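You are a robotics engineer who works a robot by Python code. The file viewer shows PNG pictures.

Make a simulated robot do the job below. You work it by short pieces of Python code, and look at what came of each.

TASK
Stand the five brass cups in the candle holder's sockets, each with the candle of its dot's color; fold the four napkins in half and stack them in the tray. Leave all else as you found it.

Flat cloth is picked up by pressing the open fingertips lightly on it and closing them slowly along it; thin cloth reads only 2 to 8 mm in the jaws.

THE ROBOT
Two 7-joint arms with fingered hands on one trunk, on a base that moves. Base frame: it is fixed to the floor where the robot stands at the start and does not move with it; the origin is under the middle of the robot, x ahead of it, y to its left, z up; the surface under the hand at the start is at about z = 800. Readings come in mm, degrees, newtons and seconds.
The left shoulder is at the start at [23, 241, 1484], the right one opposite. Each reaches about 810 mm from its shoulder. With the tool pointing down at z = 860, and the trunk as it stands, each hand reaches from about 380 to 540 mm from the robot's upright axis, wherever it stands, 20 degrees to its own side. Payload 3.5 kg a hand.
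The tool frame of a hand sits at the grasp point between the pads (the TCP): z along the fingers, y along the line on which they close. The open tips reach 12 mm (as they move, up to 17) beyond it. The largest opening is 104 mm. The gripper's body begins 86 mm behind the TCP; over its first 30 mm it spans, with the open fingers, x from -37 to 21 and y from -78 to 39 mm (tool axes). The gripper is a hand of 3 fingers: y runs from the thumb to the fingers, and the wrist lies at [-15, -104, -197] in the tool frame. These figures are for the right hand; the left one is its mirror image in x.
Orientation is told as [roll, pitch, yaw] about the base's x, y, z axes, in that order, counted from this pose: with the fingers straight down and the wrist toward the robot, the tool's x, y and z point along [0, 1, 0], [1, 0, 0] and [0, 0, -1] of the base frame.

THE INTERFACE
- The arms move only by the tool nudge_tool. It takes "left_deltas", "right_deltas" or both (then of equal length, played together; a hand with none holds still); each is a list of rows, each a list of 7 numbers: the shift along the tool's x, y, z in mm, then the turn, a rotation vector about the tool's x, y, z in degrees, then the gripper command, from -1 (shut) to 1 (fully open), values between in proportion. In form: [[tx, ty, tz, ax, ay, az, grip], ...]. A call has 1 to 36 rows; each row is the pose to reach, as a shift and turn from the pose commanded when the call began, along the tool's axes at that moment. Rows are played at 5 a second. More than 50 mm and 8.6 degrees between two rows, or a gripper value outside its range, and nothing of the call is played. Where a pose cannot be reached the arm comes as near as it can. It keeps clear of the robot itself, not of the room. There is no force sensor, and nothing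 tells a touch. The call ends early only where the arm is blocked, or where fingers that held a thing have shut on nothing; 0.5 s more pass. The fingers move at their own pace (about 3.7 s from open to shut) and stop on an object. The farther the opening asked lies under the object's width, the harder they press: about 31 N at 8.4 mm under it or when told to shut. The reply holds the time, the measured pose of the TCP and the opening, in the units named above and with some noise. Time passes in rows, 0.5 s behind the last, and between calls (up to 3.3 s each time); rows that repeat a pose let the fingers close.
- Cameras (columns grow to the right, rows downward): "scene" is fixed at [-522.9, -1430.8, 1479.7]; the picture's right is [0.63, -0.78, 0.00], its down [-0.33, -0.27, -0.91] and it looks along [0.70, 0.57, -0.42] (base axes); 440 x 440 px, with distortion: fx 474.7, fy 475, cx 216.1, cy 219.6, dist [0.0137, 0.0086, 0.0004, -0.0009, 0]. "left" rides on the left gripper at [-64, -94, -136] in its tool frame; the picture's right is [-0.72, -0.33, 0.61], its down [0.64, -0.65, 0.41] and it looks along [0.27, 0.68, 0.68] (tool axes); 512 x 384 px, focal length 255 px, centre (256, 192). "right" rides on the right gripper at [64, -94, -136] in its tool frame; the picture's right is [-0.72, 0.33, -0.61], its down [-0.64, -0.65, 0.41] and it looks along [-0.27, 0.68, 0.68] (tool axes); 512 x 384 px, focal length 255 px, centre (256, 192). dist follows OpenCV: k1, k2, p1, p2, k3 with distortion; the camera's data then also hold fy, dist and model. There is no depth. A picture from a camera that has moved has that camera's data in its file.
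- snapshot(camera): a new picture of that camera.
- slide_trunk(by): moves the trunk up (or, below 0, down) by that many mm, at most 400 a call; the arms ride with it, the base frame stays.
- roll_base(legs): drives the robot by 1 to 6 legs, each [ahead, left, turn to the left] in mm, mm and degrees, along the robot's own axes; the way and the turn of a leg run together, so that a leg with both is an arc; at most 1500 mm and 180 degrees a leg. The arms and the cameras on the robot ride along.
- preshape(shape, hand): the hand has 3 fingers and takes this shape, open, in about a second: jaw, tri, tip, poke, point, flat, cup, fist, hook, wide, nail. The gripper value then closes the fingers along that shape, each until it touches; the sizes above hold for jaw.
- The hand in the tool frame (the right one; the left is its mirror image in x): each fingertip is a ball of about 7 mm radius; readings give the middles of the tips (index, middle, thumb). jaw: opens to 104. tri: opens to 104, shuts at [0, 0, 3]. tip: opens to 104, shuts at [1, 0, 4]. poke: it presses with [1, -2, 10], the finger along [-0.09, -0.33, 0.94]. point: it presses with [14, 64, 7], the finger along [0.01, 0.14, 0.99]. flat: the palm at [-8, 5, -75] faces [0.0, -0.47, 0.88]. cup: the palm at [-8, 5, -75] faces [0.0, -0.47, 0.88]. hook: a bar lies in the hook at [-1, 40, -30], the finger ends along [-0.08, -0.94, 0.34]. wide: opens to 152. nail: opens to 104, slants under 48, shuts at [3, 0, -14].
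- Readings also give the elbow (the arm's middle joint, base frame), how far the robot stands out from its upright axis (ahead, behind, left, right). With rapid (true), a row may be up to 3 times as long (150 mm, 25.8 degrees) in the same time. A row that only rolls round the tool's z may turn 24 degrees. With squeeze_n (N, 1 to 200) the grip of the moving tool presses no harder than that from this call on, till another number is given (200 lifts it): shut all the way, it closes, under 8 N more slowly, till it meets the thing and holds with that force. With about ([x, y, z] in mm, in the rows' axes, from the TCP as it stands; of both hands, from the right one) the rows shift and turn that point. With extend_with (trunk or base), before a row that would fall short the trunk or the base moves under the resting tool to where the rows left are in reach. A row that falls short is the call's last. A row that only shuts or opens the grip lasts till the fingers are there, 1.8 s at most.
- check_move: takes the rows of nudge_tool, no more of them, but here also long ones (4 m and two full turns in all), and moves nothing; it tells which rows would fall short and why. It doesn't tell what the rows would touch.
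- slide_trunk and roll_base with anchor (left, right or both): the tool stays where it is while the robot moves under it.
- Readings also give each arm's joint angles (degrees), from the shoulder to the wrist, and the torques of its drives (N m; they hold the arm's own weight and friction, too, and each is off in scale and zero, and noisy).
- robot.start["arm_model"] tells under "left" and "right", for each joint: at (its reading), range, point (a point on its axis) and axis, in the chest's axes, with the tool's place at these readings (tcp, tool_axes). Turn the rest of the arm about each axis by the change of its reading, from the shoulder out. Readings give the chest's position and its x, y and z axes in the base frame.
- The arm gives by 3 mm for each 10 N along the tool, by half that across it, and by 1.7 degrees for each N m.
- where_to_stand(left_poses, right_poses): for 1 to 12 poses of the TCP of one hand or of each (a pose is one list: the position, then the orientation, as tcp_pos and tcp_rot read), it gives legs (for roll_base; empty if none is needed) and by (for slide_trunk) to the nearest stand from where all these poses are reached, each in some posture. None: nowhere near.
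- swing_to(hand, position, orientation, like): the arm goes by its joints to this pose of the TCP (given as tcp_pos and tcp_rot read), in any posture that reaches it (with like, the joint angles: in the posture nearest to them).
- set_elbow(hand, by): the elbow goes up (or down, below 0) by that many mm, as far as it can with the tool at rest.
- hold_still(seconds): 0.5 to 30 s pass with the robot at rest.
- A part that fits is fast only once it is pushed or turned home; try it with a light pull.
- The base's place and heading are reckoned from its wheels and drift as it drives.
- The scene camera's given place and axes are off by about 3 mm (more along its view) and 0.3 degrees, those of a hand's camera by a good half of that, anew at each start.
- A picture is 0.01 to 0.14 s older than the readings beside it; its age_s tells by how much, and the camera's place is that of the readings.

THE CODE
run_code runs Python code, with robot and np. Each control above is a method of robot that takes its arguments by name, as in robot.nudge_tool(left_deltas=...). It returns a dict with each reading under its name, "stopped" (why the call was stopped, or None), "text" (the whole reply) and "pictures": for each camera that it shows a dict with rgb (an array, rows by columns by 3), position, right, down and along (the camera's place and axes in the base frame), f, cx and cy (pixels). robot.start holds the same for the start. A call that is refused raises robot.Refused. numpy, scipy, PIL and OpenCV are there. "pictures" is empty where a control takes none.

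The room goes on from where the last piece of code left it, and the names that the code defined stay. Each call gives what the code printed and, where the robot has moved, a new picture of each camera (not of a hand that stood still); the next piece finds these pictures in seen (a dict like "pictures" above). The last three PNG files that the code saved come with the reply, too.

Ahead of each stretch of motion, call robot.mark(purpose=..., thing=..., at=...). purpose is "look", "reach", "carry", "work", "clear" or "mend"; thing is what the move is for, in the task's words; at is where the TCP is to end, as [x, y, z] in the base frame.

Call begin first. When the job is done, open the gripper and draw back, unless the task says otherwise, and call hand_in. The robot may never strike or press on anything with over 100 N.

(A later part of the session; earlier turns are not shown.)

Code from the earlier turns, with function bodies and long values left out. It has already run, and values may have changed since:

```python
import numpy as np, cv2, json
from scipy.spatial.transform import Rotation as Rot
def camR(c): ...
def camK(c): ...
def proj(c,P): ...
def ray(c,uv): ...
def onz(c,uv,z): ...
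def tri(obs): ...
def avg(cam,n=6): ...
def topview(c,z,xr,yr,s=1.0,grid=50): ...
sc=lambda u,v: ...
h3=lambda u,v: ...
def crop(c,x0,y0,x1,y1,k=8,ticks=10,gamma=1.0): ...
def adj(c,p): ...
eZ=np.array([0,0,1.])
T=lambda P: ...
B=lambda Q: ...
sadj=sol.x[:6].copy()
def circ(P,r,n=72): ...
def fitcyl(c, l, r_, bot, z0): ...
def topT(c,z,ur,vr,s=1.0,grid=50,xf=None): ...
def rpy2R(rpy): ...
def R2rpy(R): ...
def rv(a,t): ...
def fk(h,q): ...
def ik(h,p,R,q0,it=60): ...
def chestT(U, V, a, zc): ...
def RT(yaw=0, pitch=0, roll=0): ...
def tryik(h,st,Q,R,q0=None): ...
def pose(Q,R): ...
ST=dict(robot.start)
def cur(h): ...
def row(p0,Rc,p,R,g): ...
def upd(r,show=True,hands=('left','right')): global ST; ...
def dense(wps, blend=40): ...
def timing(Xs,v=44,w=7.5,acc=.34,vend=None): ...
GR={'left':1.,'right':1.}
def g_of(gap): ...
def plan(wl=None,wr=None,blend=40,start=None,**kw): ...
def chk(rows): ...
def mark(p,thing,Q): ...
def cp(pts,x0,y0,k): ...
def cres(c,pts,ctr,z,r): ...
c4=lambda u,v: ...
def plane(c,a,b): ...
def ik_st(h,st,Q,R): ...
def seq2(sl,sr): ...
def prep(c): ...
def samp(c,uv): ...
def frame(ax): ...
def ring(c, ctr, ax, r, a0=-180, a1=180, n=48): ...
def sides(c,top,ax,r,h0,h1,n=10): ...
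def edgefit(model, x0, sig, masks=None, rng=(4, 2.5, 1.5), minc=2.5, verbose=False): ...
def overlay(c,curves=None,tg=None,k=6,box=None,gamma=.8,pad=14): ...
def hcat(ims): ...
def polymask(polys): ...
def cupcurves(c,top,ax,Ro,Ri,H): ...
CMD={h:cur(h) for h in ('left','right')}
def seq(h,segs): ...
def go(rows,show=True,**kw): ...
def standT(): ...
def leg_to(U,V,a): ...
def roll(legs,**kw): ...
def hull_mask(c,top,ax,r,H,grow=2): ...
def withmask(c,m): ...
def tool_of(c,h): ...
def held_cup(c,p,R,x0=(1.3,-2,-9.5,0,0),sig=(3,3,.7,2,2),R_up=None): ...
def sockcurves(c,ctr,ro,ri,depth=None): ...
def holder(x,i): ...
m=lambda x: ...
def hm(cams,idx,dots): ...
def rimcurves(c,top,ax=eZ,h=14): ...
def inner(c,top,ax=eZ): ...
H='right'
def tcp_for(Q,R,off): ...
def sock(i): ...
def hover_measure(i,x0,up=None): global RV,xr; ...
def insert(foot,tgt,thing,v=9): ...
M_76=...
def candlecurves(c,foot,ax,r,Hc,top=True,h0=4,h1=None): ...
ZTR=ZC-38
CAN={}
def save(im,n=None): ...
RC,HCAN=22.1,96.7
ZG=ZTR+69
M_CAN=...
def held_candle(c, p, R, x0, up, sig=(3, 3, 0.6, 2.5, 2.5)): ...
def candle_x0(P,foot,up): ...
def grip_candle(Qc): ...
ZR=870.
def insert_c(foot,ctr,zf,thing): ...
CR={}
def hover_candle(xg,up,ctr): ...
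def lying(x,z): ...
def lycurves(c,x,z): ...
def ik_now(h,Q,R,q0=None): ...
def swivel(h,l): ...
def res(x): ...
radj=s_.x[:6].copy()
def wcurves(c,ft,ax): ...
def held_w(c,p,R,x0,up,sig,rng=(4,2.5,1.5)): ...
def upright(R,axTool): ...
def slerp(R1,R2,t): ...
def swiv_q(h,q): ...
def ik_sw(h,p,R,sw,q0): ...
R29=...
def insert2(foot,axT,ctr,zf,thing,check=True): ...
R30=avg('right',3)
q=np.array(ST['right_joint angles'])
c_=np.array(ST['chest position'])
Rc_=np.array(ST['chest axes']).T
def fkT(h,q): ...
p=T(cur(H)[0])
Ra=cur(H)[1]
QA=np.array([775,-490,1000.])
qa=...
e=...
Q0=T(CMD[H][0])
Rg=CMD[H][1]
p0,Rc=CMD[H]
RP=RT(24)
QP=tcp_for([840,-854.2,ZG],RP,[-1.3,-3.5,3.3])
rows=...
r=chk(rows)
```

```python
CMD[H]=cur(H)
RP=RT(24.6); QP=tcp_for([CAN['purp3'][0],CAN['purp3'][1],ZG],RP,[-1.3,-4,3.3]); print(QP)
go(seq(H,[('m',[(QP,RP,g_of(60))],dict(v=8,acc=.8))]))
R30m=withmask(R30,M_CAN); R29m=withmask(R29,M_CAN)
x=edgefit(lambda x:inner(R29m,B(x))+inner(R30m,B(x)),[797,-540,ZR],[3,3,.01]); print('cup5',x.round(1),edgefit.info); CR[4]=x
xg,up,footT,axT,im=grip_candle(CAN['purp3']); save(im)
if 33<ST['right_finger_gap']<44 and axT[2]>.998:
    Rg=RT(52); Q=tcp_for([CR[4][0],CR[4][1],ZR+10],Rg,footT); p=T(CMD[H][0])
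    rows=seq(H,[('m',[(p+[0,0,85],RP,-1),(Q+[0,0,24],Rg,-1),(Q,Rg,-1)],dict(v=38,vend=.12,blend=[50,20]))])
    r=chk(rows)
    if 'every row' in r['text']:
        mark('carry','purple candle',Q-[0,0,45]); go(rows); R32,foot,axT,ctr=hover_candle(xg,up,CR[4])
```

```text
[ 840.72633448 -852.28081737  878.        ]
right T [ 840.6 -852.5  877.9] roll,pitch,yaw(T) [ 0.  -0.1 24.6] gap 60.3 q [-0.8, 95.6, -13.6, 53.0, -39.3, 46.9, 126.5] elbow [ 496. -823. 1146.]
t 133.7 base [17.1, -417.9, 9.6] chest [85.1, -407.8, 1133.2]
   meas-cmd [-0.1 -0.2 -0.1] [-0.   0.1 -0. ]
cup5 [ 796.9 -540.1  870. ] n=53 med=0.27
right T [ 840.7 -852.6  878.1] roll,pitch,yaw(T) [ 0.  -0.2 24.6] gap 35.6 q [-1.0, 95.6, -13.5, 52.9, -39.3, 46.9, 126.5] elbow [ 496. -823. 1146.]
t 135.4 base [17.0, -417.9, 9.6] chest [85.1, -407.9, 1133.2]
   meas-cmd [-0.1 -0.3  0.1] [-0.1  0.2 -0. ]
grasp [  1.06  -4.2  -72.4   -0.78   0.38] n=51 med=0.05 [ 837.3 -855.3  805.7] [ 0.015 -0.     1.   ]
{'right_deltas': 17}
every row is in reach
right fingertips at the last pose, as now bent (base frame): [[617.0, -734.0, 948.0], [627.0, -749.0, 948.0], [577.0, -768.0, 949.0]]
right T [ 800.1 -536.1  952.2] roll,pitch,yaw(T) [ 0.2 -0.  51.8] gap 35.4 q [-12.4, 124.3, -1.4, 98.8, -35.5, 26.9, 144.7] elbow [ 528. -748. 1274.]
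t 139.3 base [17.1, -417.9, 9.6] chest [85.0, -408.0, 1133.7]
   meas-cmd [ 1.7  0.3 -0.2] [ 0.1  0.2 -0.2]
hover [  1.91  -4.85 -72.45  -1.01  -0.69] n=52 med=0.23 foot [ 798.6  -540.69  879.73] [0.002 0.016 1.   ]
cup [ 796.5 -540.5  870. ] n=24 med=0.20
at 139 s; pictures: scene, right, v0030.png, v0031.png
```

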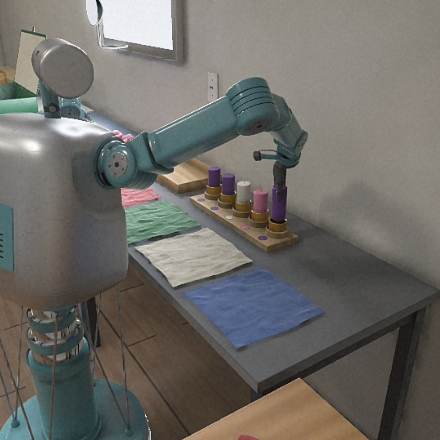

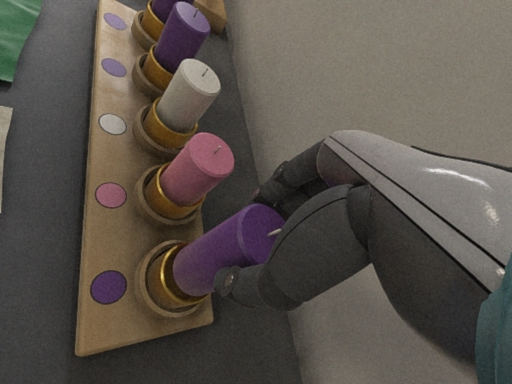

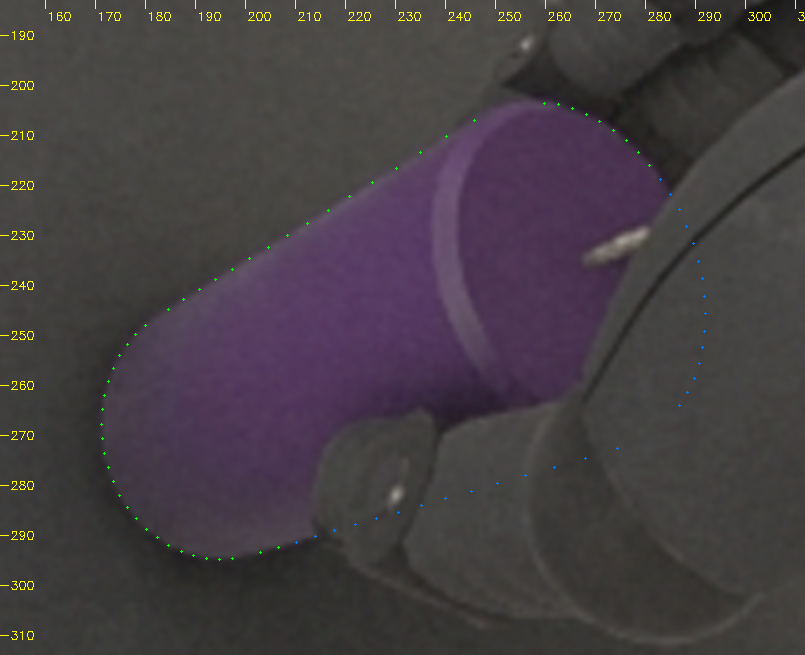

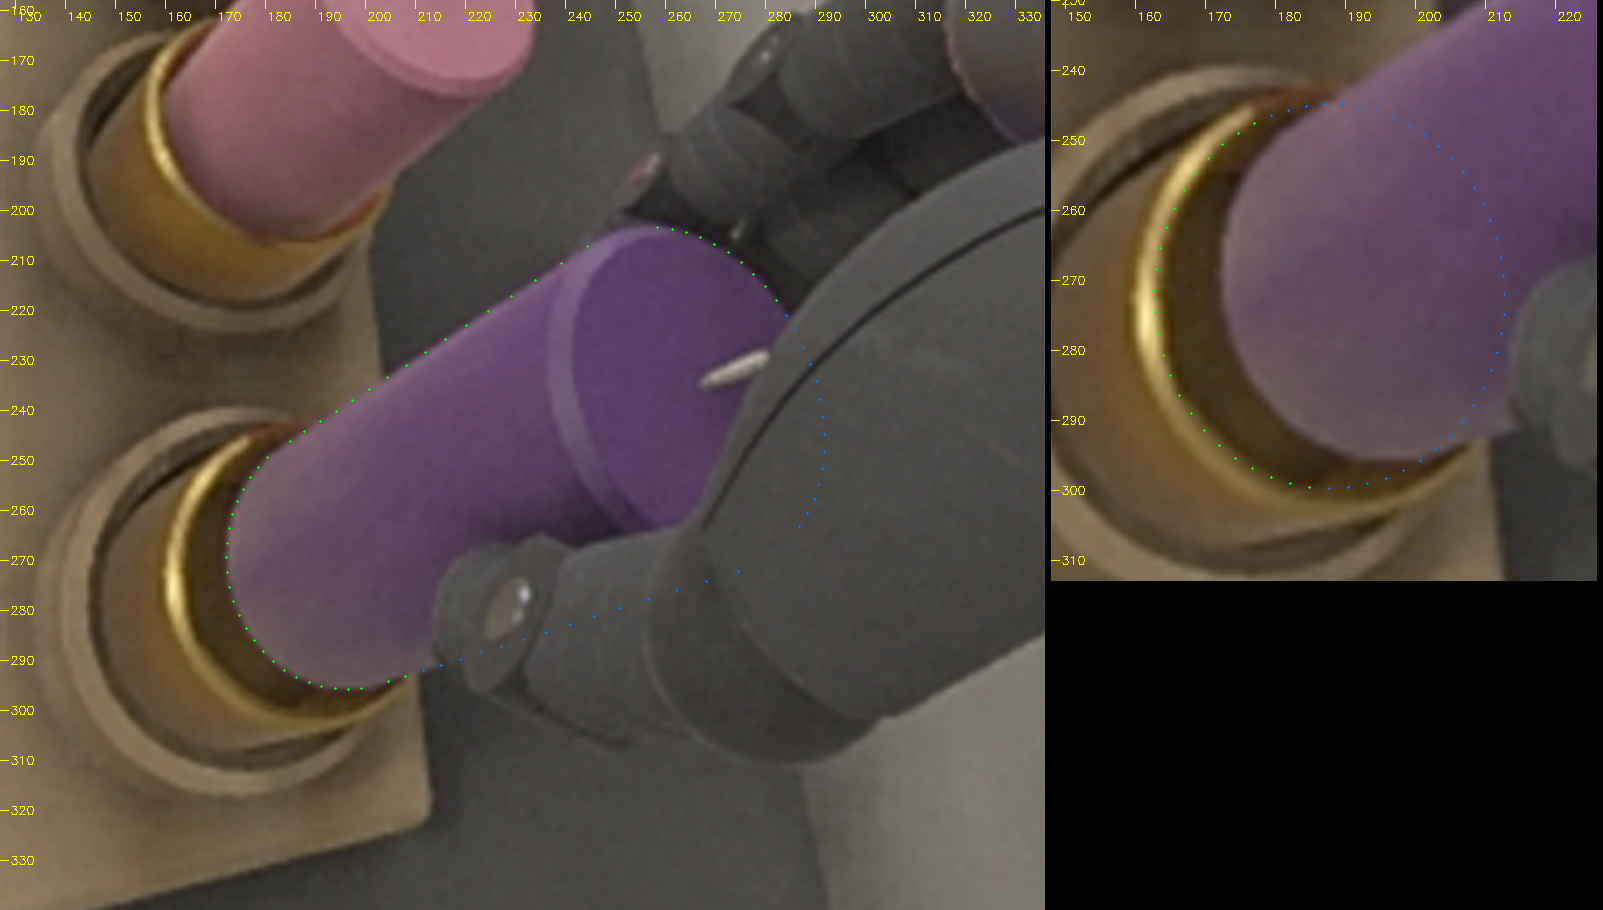

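```python
d=insert2(foot,axT,[796.7,-540.4],834.8,'purple candle')
R33=avg('right',3); save(crop(R33,130,120,330,330,4))
```

```text
right T [ 797.6 -536.6  907.9] roll,pitch,yaw(T) [ 0.6  0.5 51.8] gap 34.6 q [-19.0, 121.5, 0.0, 99.2, -35.9, 21.3, 142.1] elbow [ 540. -751. 1252.]
t 141.6 base [17.1, -417.9, 9.6] chest [84.9, -407.9, 1133.8]
   meas-cmd [1.2 0.6 0.4] [-0.2  0.3 -0.2]
at 142 s; pictures: scene, right, v0032.png
```

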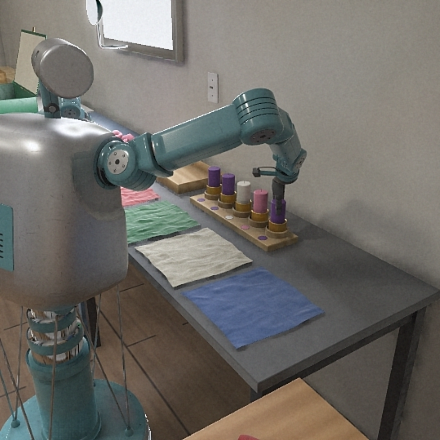

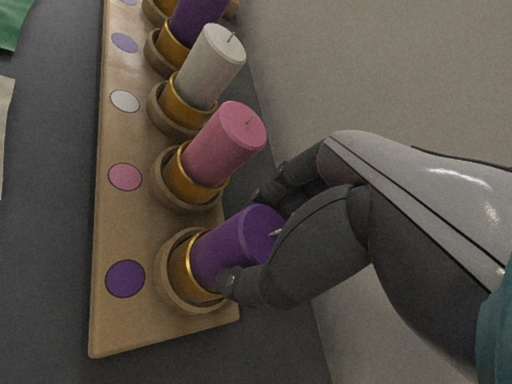

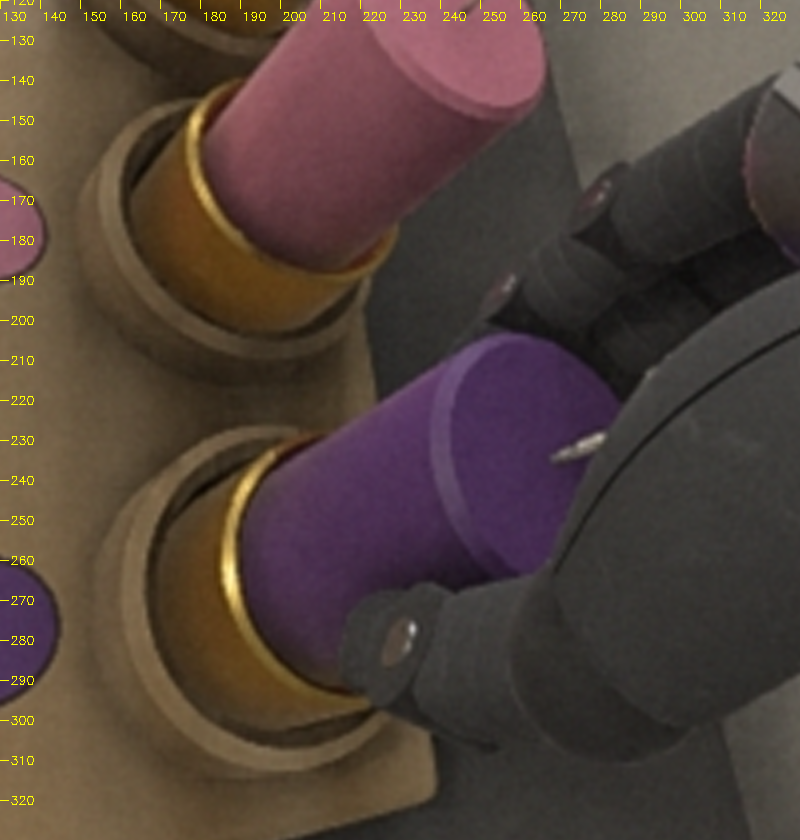

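```python
Q0=T(CMD[H][0]); Rg=CMD[H][1]
rows=seq(H,[('g',g_of(56)),('m',[(Q0+[0,0,55],Rg,g_of(58)),(Q0+[-12,-25,85],Rg,g_of(58))],dict(blend=20,acc=.3))]); r=chk(rows)
if 'every row' in r['text']:
    mark('clear','purple candle',Q0+[-12,-25,85]); go(rows)
    R34=adj(avg('right',4),radj); save(cv2.resize(R34['rgb'],None,fx=2,fy=2,interpolation=cv2.INTER_CUBIC))
    mark('reach','napkin',[595,-925,993])
    roll([leg_to(90,-481,0)])
```

```text
{'right_deltas': 7}
every row is in reach
right fingertips at the last pose, as now bent (base frame): [[595.0, -754.0, 988.0], [605.0, -768.0, 988.0], [556.0, -789.0, 989.0]]
right T [ 785.6 -562.1  991.8] roll,pitch,yaw(T) [ 0.7  0.4 51.8] gap 57.6 q [1.2, 123.0, -8.8, 100.3, -35.4, 34.0, 143.9] elbow [ 496. -771. 1282.]
t 144.5 base [17.1, -417.9, 9.6] chest [85.2, -407.9, 1133.0]
   meas-cmd [ 1.2  0.2 -0.7] [-0.2  0.4 -0.2]
left T [ 577.3 -255.4  965.2] roll,pitch,yaw(T) [-0.2  0.1  0.2] gap 73.2 q [65.3, 49.9, -39.8, 130.5, 50.0, -102.4, 56.5] elbow [ 361.  -23. 1025.]
right T [ 583.9 -923.7  991.7] roll,pitch,yaw(T) [ 0.7  0.4 24.6] gap 57.7 q [1.2, 123.0, -8.8, 100.3, -35.5, 33.9, 144.0] elbow [ 231. -978. 1283.]
t 146.6 base [-61.0, -487.5, -17.7] chest [5.0, -506.8, 1133.0]
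stand [ 8.930e+01 -4.831e+02 -1.000e-01] stands out [570.0, 240.0, 530.0, 570.0]
at 147 s; pictures: scene, right, left, v0033.png
```

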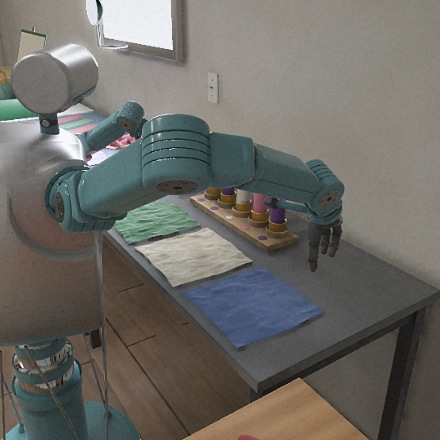

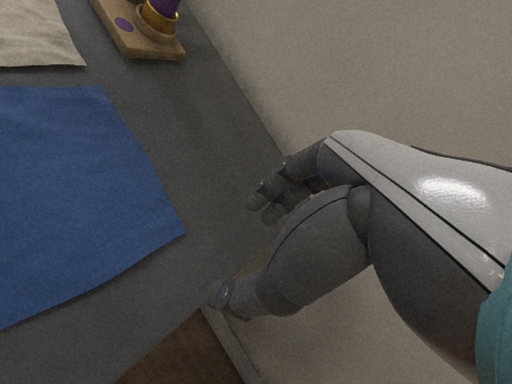

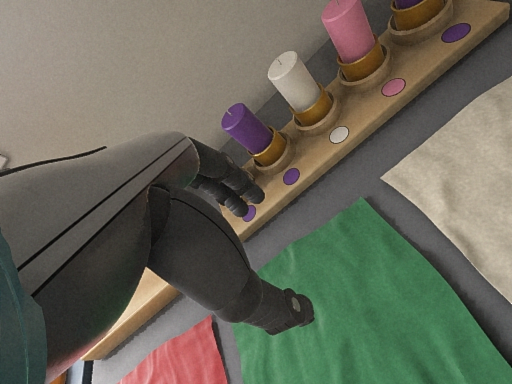

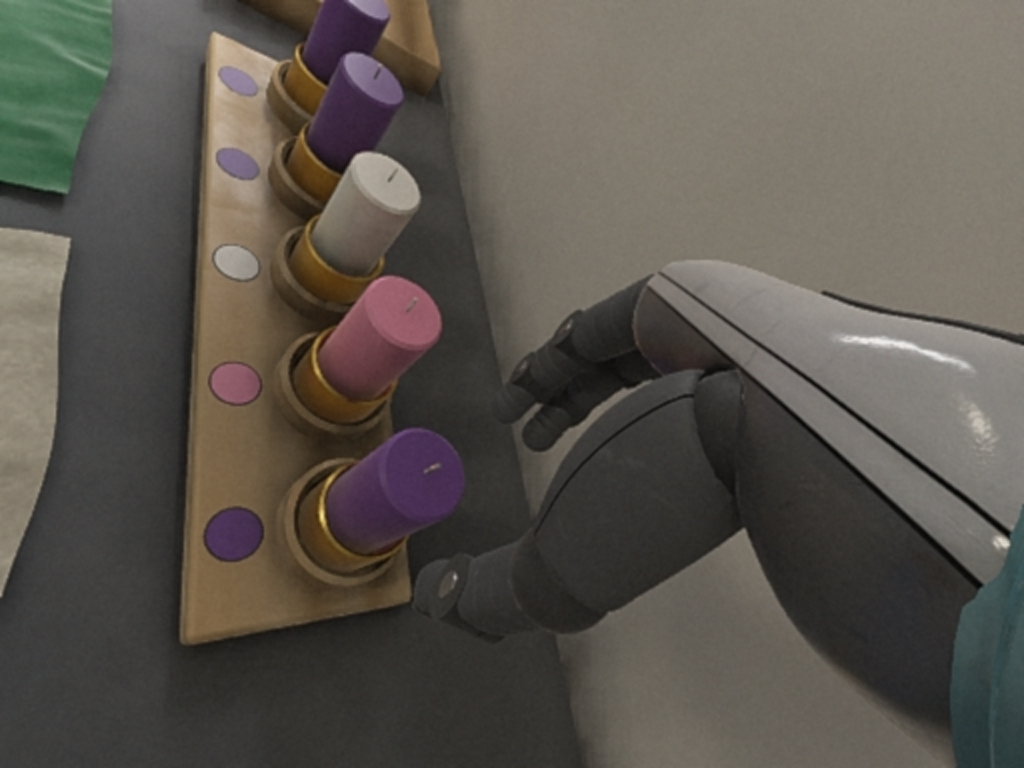

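```python
q=np.array(ST['right_joint angles'])
QH=np.array([528,-588,915.])
for sw in (50,60):
    qb,e=ik_sw('right',B(QH),RT(0),sw,np.array([45,55,-35,130,45,-95,45.])); print('B',sw,qb.round(),round(e,2))
for t in np.linspace(0,1,11):
    P_,R_,pts=fkT('right',q+(qb-q)*t); print('  ',P_.round(),'z',T(R_[:,2]).round(2),'elbow',pts[3].round(),'wrist',pts[5].round(),'cam',(P_+T(R_@[64,-94,-136])).round())
for z in (813,950):
    for U in (528,600):
        qq,e=ik_sw('right',B([U,-588,z]),RT(0),50,qb); print(U,z,qq.round(),round(e,1),swiv_q('right',qq)[3].round())
L35=avg('left',4); R35=adj(avg('right',4),radj); S35=adj(avg('scene',6),sadj)
save(hcat([topT(L35,805,(370,860),(-680,-40),1.5),topT(R35,805,(370,860),(-1020,-520),1.5)]))
```

```text
B 50 [  59.   26.  -52.  135.   28. -119.   67.] 0.0
B 60 [  68.   31.  -60.  135.   35. -113.   76.] 0.0
   [ 584. -924.  992.] z [ 0.    0.01 -1.  ] elbow [ 231. -978. 1282.] wrist [ 495. -984. 1188.] cam [ 472. -907. 1128.]
   [ 616. -914.  997.] z [ 0.26  0.17 -0.95] elbow [  210. -1001.  1242.] wrist [ 474. -994. 1151.] cam [ 474. -906. 1102.]
   [ 644. -910. 1003.] z [ 0.48  0.26 -0.84] elbow [  199. -1017.  1197.] wrist [ 464. -986. 1112.] cam [ 485. -894. 1079.]
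   [ 665. -907. 1001.] z [ 0.62  0.27 -0.73] elbow [  199. -1024.  1149.] wrist [ 462. -963. 1077.] cam [ 502. -872. 1061.]
   [ 680. -894.  988.] z [ 0.69  0.26 -0.68] elbow [  210. -1022.  1103.] wrist [ 467. -926. 1051.] cam [ 521. -841. 1047.]
   [ 687. -865.  965.] z [ 0.69  0.24 -0.69] elbow [  231. -1012.  1061.] wrist [ 475. -878. 1036.] cam [ 539. -800. 1038.]
   [ 684. -814.  939.] z [ 0.62  0.25 -0.75] elbow [ 261. -994. 1026.] wrist [ 482. -822. 1034.] cam [ 549. -748. 1033.]
   [ 667. -749.  918.] z [ 0.48  0.28 -0.83] elbow [ 297. -969. 1000.] wrist [ 482. -763. 1043.] cam [ 547. -687. 1033.]
   [ 633. -680.  907.] z [ 0.31  0.27 -0.91] elbow [ 336. -936.  986.] wrist [ 474. -705. 1062.] cam [ 527. -623. 1037.]
   [ 584. -622.  906.] z [ 0.13  0.19 -0.97] elbow [ 376. -898.  983.] wrist [ 454. -650. 1087.] cam [ 488. -566. 1045.]
   [ 528. -588.  915.] z [-0. -0. -1.] elbow [ 412. -855.  991.] wrist [ 423. -603. 1112.] cam [ 434. -524. 1051.]
528 813 [  46.   30.  -59.  130.   13. -102.   66.] 0.0 914.0
600 813 [ 51.  27. -55. 115.  17. -94.  59.] 0.0 925.0
528 950 [  65.   24.  -49.  135.   34. -123.   68.] 0.0 976.0
600 950 [  68.   23.  -48.  120.   33. -113.   59.] 0.0 988.0
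at 147 s; pictures: v0034.png
```

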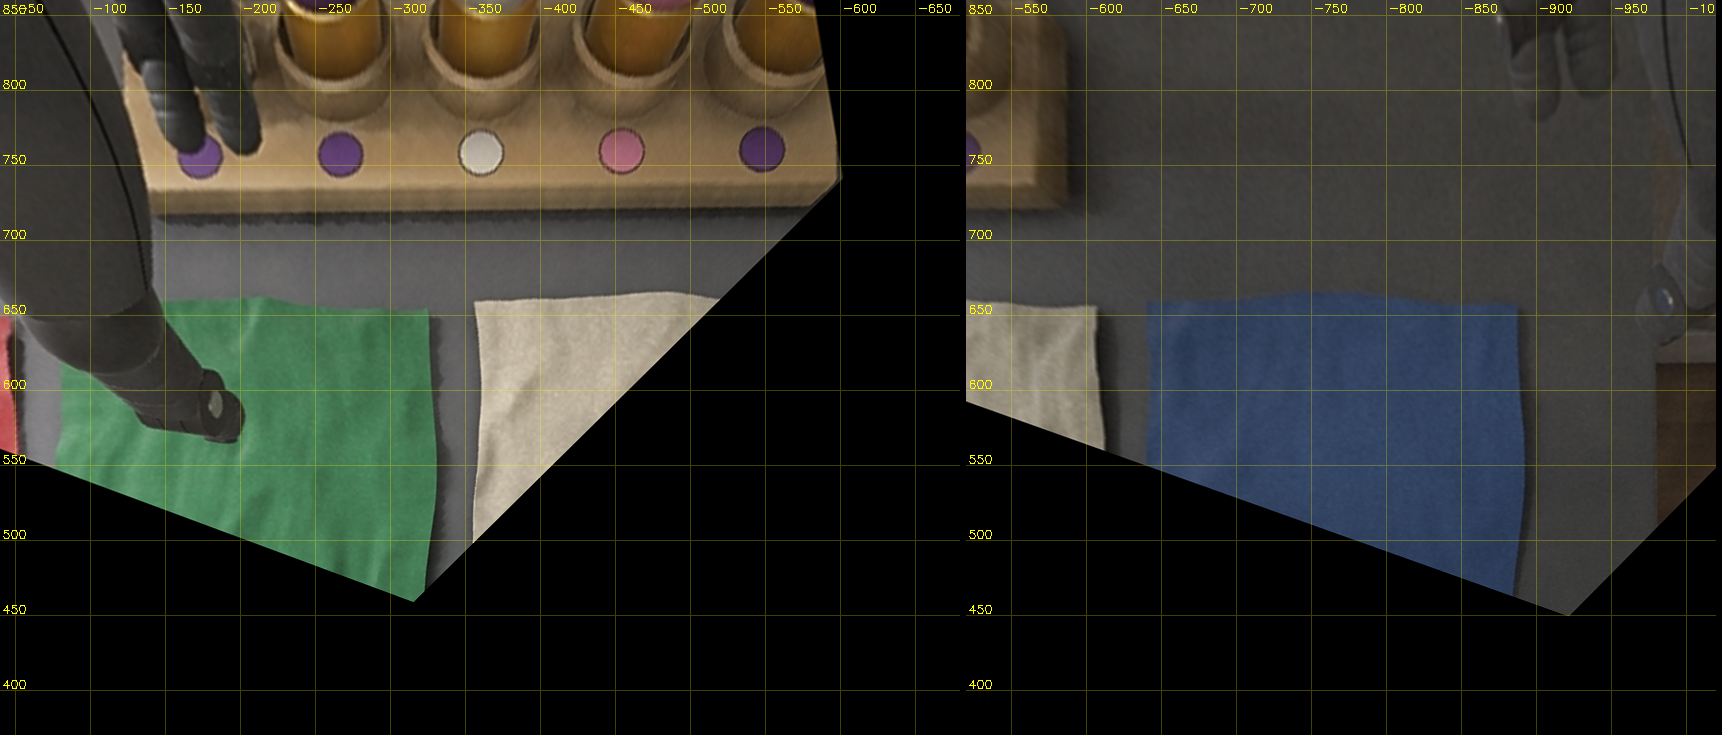

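```python
QH=np.array([535,-588,900.]); qb,e=ik_sw('right',B(QH),RT(0),62,qb); print(qb.round(),e)
mark('reach','napkin',QH)
ps=pose(QH,RT(0))
r=upd(robot.swing_to(hand='right',position=ps[:3],orientation=ps[3:],like=[float(a) for a in qb])); CMD['right']=cur('right')
rows=seq('left',[('m',[([533,-376,900],RT(0),g_of(58))],dict(v=36))]); r=chk(rows)
if 'every row' in r['text']:
    mark('reach','napkin',[533,-376,900]); go(rows)
    L36=avg('left',4); R36=adj(avg('right',4),radj)
    save(hcat([topT(L36,805,(370,760),(-660,-300),2.2),topT(R36,805,(370,760),(-660,-300),2.2)]))
```

```text
[  68.   32.  -63.  134.   34. -110.   76.] 5.959354558416486e-13
left T [ 577.3 -255.6  965. ] roll,pitch,yaw(T) [-0.2  0.1  0.2] gap 73.2 q [65.2, 49.9, -39.8, 130.4, 50.0, -102.4, 56.5] elbow [ 361.  -23. 1025.]
right T [ 534.5 -588.   899.7] roll,pitch,yaw(T) [-0.1 -0.1 -0. ] gap 57.7 q [70.9, 33.2, -66.6, 133.5, 35.8, -107.8, 78.6] elbow [ 412. -866. 1005.]
t 150.1 base [-61.2, -487.7, -17.7] chest [4.7, -506.8, 1133.3]
{'left_deltas': 7}
every row is in reach
left fingertips at the last pose, as now bent (base frame): [[436.0, -539.0, 896.0], [441.0, -523.0, 897.0], [352.0, -506.0, 897.0]]
left T [ 532.9 -376.4  900. ] roll,pitch,yaw(T) [-0.2  0.1  0.3] gap 57.6 q [70.9, 33.6, -66.7, 134.4, 35.8, -108.3, 79.8] elbow [ 415.  -97. 1005.]
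t 152.0 base [-61.2, -487.6, -17.7] chest [5.0, -506.9, 1132.8]
   meas-cmd [-0.1 -0.4  0. ] [-0.2 -0.1  0.3]
at 152 s; pictures: scene, right, left, v0035.png
```

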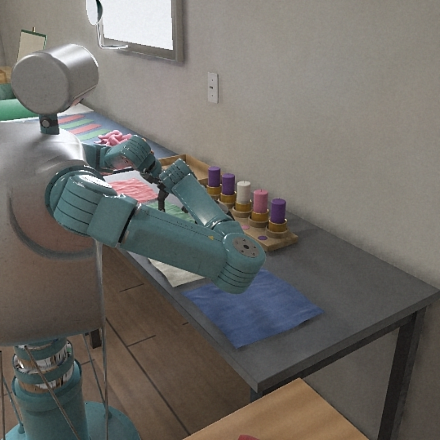

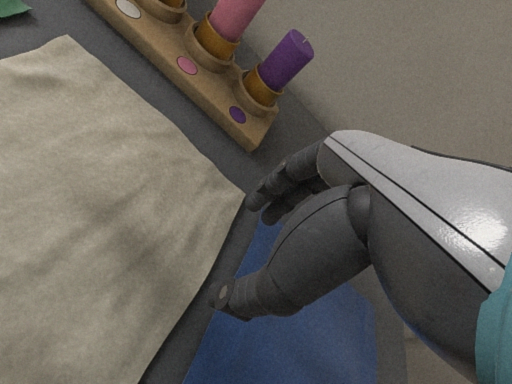

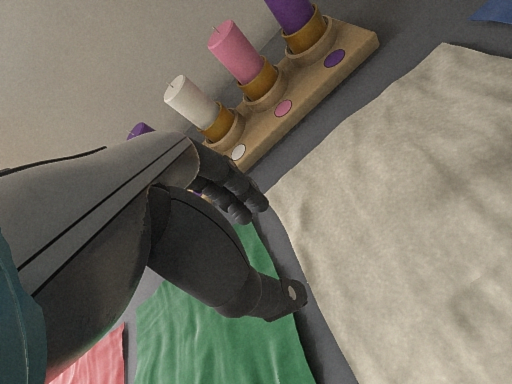

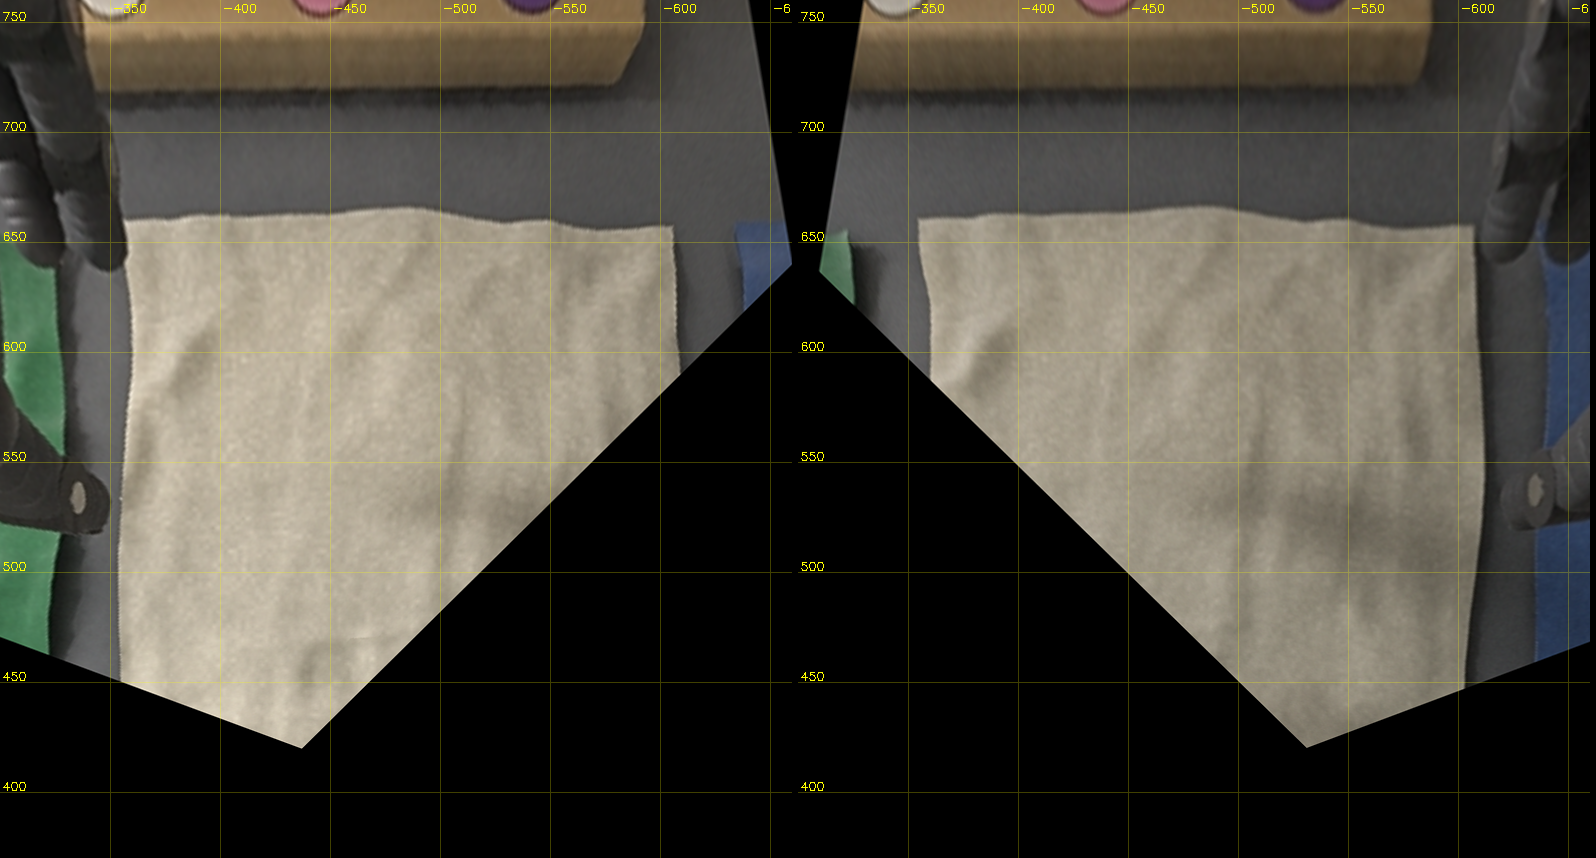

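```python
def seqb(segs):
    # both hands in step. ('m',[((Ql,Rl),(Qr,Rr),g),...],kw) | ('g',grip) | ('w',n)
    hs=('left','right'); st={h:(CMD[h][0],CMD[h][1],GR[h]) for h in hs}; rows={h:[] for h in hs}
    for sgm in segs:
        if sgm[0]=='m':
            kw=dict(sgm[2]) if len(sgm)>2 else {}; bl=kw.pop('blend',40)
            D=[dense([st[h]]+[(B(w[i][0]),w[i][1],w[2]) for w in sgm[1]],bl) for i,h in enumerate(hs)]
            for h,Y,(X,Rs) in zip(hs,timing([d[0] for d in D],**kw),D):
                for x in Y:
                    st[h]=(x[:3],(Rs*Rot.from_rotvec(np.radians(x[3:6]))).as_matrix(),float(np.clip(x[6],-1,1))); rows[h].append(row(*CMD[h],*st[h]))
        elif sgm[0]=='g':
            for h in hs: st[h]=(st[h][0],st[h][1],sgm[1]); rows[h].append(row(*CMD[h],*st[h]))
        else:
            for h in hs: rows[h]+=[row(*CMD[h],*st[h])]*sgm[1]
    return {h+'_deltas':rows[h] for h in hs}
def pair(Ul,Vl,Ur,Vr,z,g,R=None,zr=None):
    R=RT(0) if R is None else R
    return (([Ul,Vl,z],R),([Ur,Vr,z if zr is None else zr],R),g)
def tq(): return [ST[h+'_joint torques'] for h in ('left','right')]
PN=(535.8,-376,532,-588); t0=tq()
mark('reach','napkin',[532,-588,814])
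go(seqb([('m',[pair(*PN,814,g_of(56))],dict(v=30,vend=.07))]))
print(t0); print(tq()); print(ST['left_fingertips'],ST['right_fingertips'])
```

```text
left T [ 535.8 -376.3  814.1] roll,pitch,yaw(T) [-0.2  0.1  0.2] gap 56.7 q [61.5, 35.8, -74.6, 128.8, 22.0, -96.6, 79.7] elbow [385. -88. 969.]
right T [ 532.2 -587.9  814.2] roll,pitch,yaw(T) [ 0.  -0.1 -0.1] gap 56.9 q [62.1, 35.6, -75.4, 129.0, 22.4, -96.7, 79.9] elbow [ 384. -876.  970.]
t 154.3 base [-61.2, -487.6, -17.7] chest [4.8, -506.7, 1133.2]
   meas-cmd [-0.  -0.3  0.1] [-0.2 -0.1  0.2]
   meas-cmd [0.2 0.1 0.2] [ 0.   0.1 -0.1]
[[8.75, 0.69, 3.86, 2.18, -0.79, 0.38, -0.01], [9.81, 0.89, 4.94, 2.02, -0.55, 0.28, -0.01]]
[[8.18, 0.73, 3.58, 2.91, -0.81, 0.38, 0.0], [9.14, 0.36, 4.73, 2.92, -0.63, 0.24, 0.03]]
[[-6.2, 34.5, 3.8], [10.8, 34.8, 4.2], [-0.6, -35.8, 3.1]] [[6.5, 36.2, 4.0], [-11.2, 34.8, 3.7], [-0.1, -36.4, 3.8]]
at 154 s; pictures: scene, right, left
```

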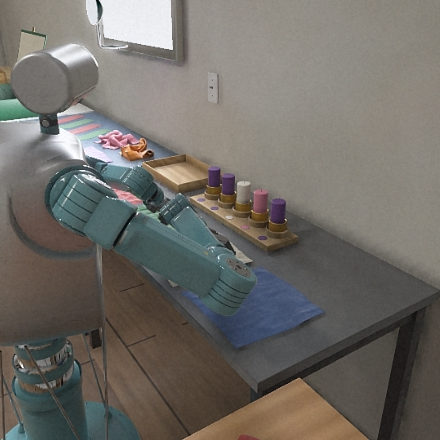

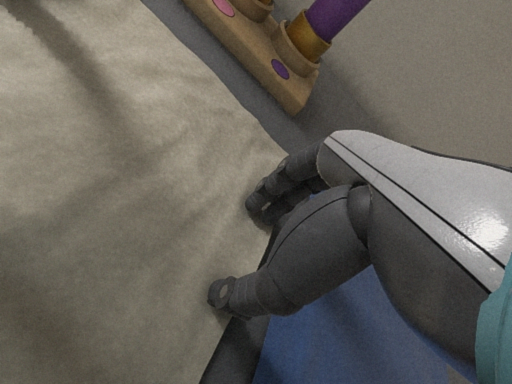

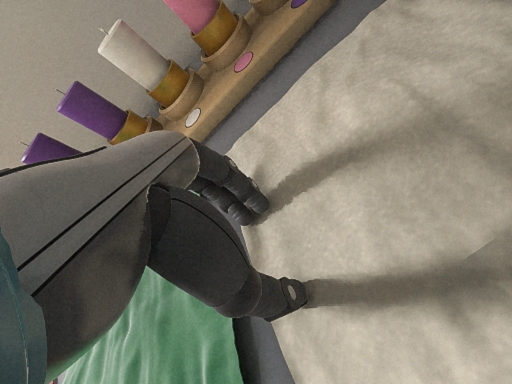

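```python
t0=tq()
mark('work','napkin',[532,-588,812])
go(seqb([('m',[pair(*PN,811.8,g_of(56))],dict(v=5,acc=2))]))
print(t0); print(tq()); print(ST['left_fingertips'],ST['right_fingertips'])
```

```text
left T [ 535.8 -376.3  812. ] roll,pitch,yaw(T) [-0.2  0.1  0.2] gap 56.7 q [61.3, 35.8, -74.7, 128.5, 21.7, -96.3, 79.7] elbow [385. -88. 968.]
right T [ 532.4 -587.7  812.5] roll,pitch,yaw(T) [ 0.  -0.  -0.1] gap 56.9 q [61.9, 35.6, -75.5, 128.9, 22.0, -96.5, 79.9] elbow [ 383. -876.  970.]
t 154.8 base [-61.2, -487.7, -17.7] chest [4.7, -506.7, 1133.2]
   meas-cmd [-0.  -0.3  0.2] [-0.2 -0.1  0.2]
   meas-cmd [0.4 0.3 0.7] [ 0.   0.  -0.1]
[[8.18, 0.73, 3.58, 2.91, -0.81, 0.38, 0.0], [9.14, 0.36, 4.73, 2.92, -0.63, 0.24, 0.03]]
[[8.21, 0.83, 3.45, 3.03, -0.8, 0.3, 0.03], [8.93, 1.45, 4.47, 3.06, -0.49, 0.19, 0.0]]
[[-6.2, 34.5, 3.8], [10.8, 34.8, 4.2], [-0.6, -35.8, 3.1]] [[6.5, 36.2, 4.0], [-11.2, 34.8, 3.7], [-0.1, -36.4, 3.8]]
at 155 s; pictures: scene
```

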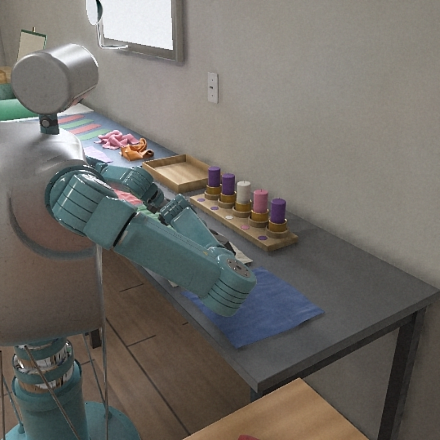

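```python
t0=tq()
go(seqb([('m',[pair(*PN,809.6,g_of(56),zr=810.2)],dict(v=5,acc=2))]))
print(t0); print(tq()); print(ST['left_fingertips'],ST['right_fingertips'])
```

```text
left T [ 535.9 -376.4  811.7] roll,pitch,yaw(T) [-0.2  0.1  0.2] gap 56.7 q [62.4, 36.0, -75.9, 128.5, 22.2, -95.9, 80.6] elbow [386. -87. 972.]
right T [ 532.5 -587.9  812.1] roll,pitch,yaw(T) [ 0.   0.1 -0.1] gap 57.2 q [61.9, 35.6, -75.6, 128.8, 21.8, -96.5, 79.9] elbow [ 383. -876.  969.]
t 155.5 base [-61.2, -487.7, -17.7] chest [4.5, -506.7, 1132.9]
   meas-cmd [ 0.1 -0.4  2.1] [-0.2 -0.1  0.2]
   meas-cmd [0.5 0.1 1.9] [-0.  -0.1 -0.1]
[[8.21, 0.83, 3.45, 3.03, -0.8, 0.3, 0.03], [8.93, 1.45, 4.47, 3.06, -0.49, 0.19, 0.0]]
[[7.53, 1.31, 2.62, 2.36, -0.22, 0.04, 0.01], [8.29, 0.92, 3.75, 2.76, -0.09, 0.25, -0.02]]
[[-6.2, 34.5, 3.8], [10.8, 34.8, 4.2], [-0.6, -35.8, 3.1]] [[6.5, 36.2, 4.0], [-11.2, 34.8, 3.7], [-0.1, -36.4, 3.8]]
at 155 s; pictures: scene
```

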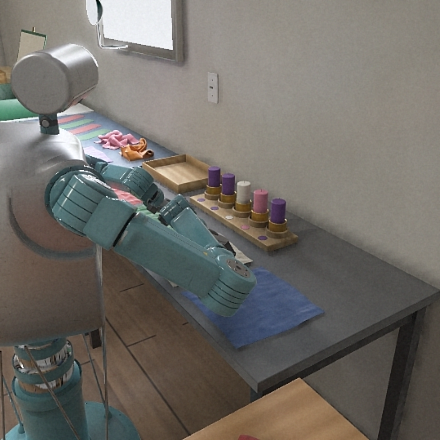

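```python
def close_rows(g0=56):
    rows={}
    for h in ('left','right'):
        rows[h+'_deltas']=[[0,0,0,0,0,0,g_of(g)] for g in np.arange(g0-4,11,-4)]+[[0,0,0,0,0,0,-1.]]*2
    return rows
go(close_rows(),squeeze_n=25)
print(ST['left_fingertips'],ST['right_fingertips'])
La=avg('left',3); Ra=avg('right',3)
save(hcat([crop(La,150,100,512,384,2.5,50),crop(Ra,0,100,362,384,2.5,50)]))
```

```text
STOPPED: stopped in row 13 (left hand): the held thing left the tool; the commanded pose is now the measured one 
 t: 163.6
left_tcp_pos: [397.3, -521.4, 811.6]
left_tcp_rot: [-0.4, -0.3, -17.4]
left_finger_gap: 0.0
left_shape: jaw
left_fingertips: [[-5.8, 3.6, 4.4], [10.3, 2.9, 2.4], [2.1, 0.2, 2.7]]
left_joint angles: [62.4, 36.0, -75.9, 128.6, 21.9, -95.8, 80.7]
left_joint torques: [8.29, 0.83, 3.42, 2.98, -0.63, 0.18, 0.01]
left_elbow: [342.0, -200.0, 971.0]
right_tcp_pos: [329.5, -721.6, 811.4]
right_tcp_rot: [0.0, 0.1, -17.7]
right_finger_gap: 3.0
right_shape: jaw
right_fingertips: [[2.2, 8.3, 2.8], [-10.6, 5.8, 1.6], [-1.9, 2.3, -0.7]]
right_joint angles: [61.9, 35.7, -75.5, 128.8, 22.0, -96.5, 79.9]
right_joint torques: [9.13, 0.44, 4.56, 2.92, -0.54, 0.23, 0.0]
right_elbow: [100.0, -951.0, 969.0]
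left joints allow a turn about the tool's z of: [250.0, -80.0]
right joints allow a turn about the tool's z of: [80.0, -250.0]
trunk travel left (down, up): [-227.0, 527.0]
robot x, y, heading: [-61.2, -487.6, -17.7]
stands out: [490.0, 240.0, 460.0, 460.0]
chest position: [4.9, -506.8, 1132.7]
chest axes: [[0.934, -0.3003, -0.1936], [0.3061, 0.952, 0.0], [0.1843, -0.0593, 0.9811]]
stopped in row 13 (left hand): the held thing left the tool; the commanded pose is now the measured one
left T [ 536.4 -376.9  811.6] roll,pitch,yaw(T) [-0.4  0.3  0.2] gap 0.0 q [62.4, 36.0, -75.9, 128.6, 21.9, -95.8, 80.7] elbow [386. -87. 971.]
right T [ 532.3 -588.2  811.4] roll,pitch,yaw(T) [ 0.  -0.1 -0.1] gap 3.0 q [61.9, 35.7, -75.5, 128.8, 22.0, -96.5, 79.9] elbow [ 383. -876.  969.]
t 163.6 base [-61.2, -487.6, -17.7] chest [4.9, -506.8, 1132.7]
   meas-cmd [ 0.6 -0.9  2. ] [-0.4 -0.3  0.2]
   meas-cmd [ 0.3 -0.2  1.2] [ 0.   0.1 -0.1]
[[-5.8, 3.6, 4.4], [10.3, 2.9, 2.4], [2.1, 0.2, 2.7]] [[2.2, 8.3, 2.8], [-10.6, 5.8, 1.6], [-1.9, 2.3, -0.7]]
at 165 s; pictures: scene, right, left, v0036.png
```

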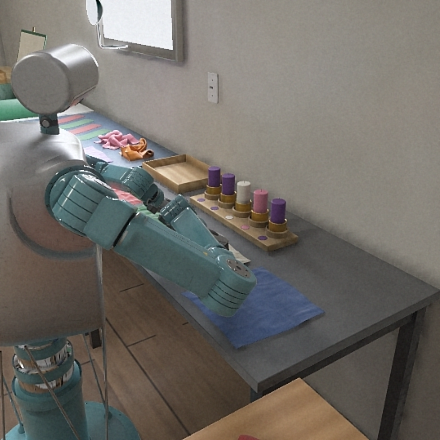

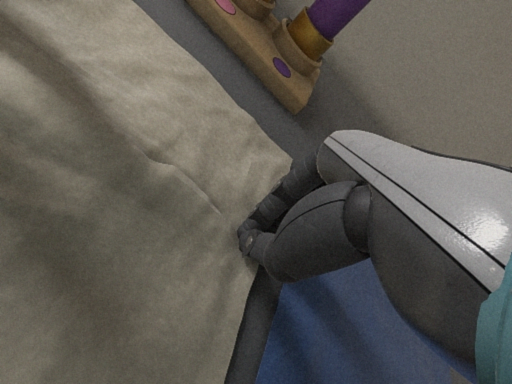

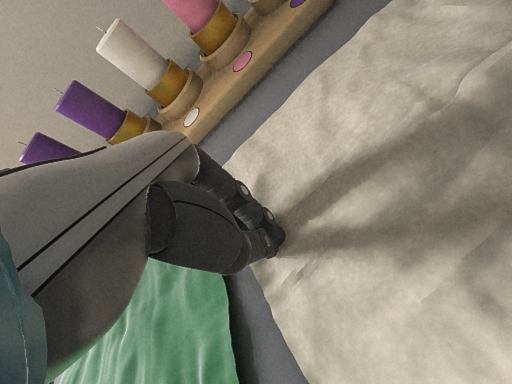

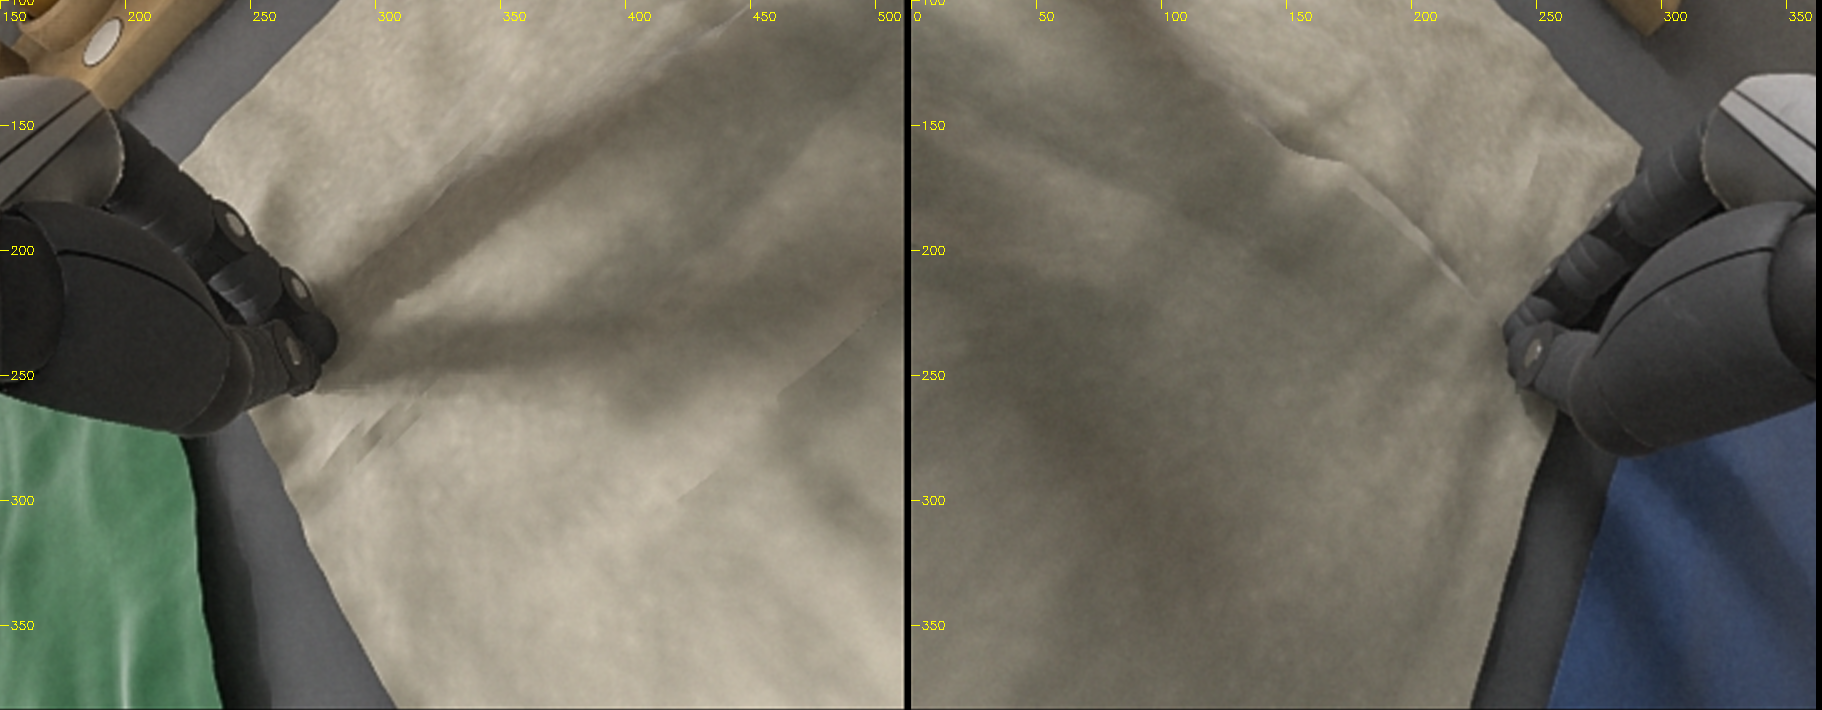

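```python
Raa=adj(Ra,radj)
save(hcat([topT(La,804,(420,720),(-660,-300),2.4),topT(Raa,804,(420,720),(-660,-300),2.4)]))
save(hcat([crop(La,215,185,335,305,7,20,.6),crop(Ra,180,185,300,305,7,20,.6)]))
Sa=adj(avg('scene',6),sadj); save(crop(Sa,130,170,290,310,7,20))
```

```text
at 167 s; pictures: v0037.png, v0038.png, v0039.png
```

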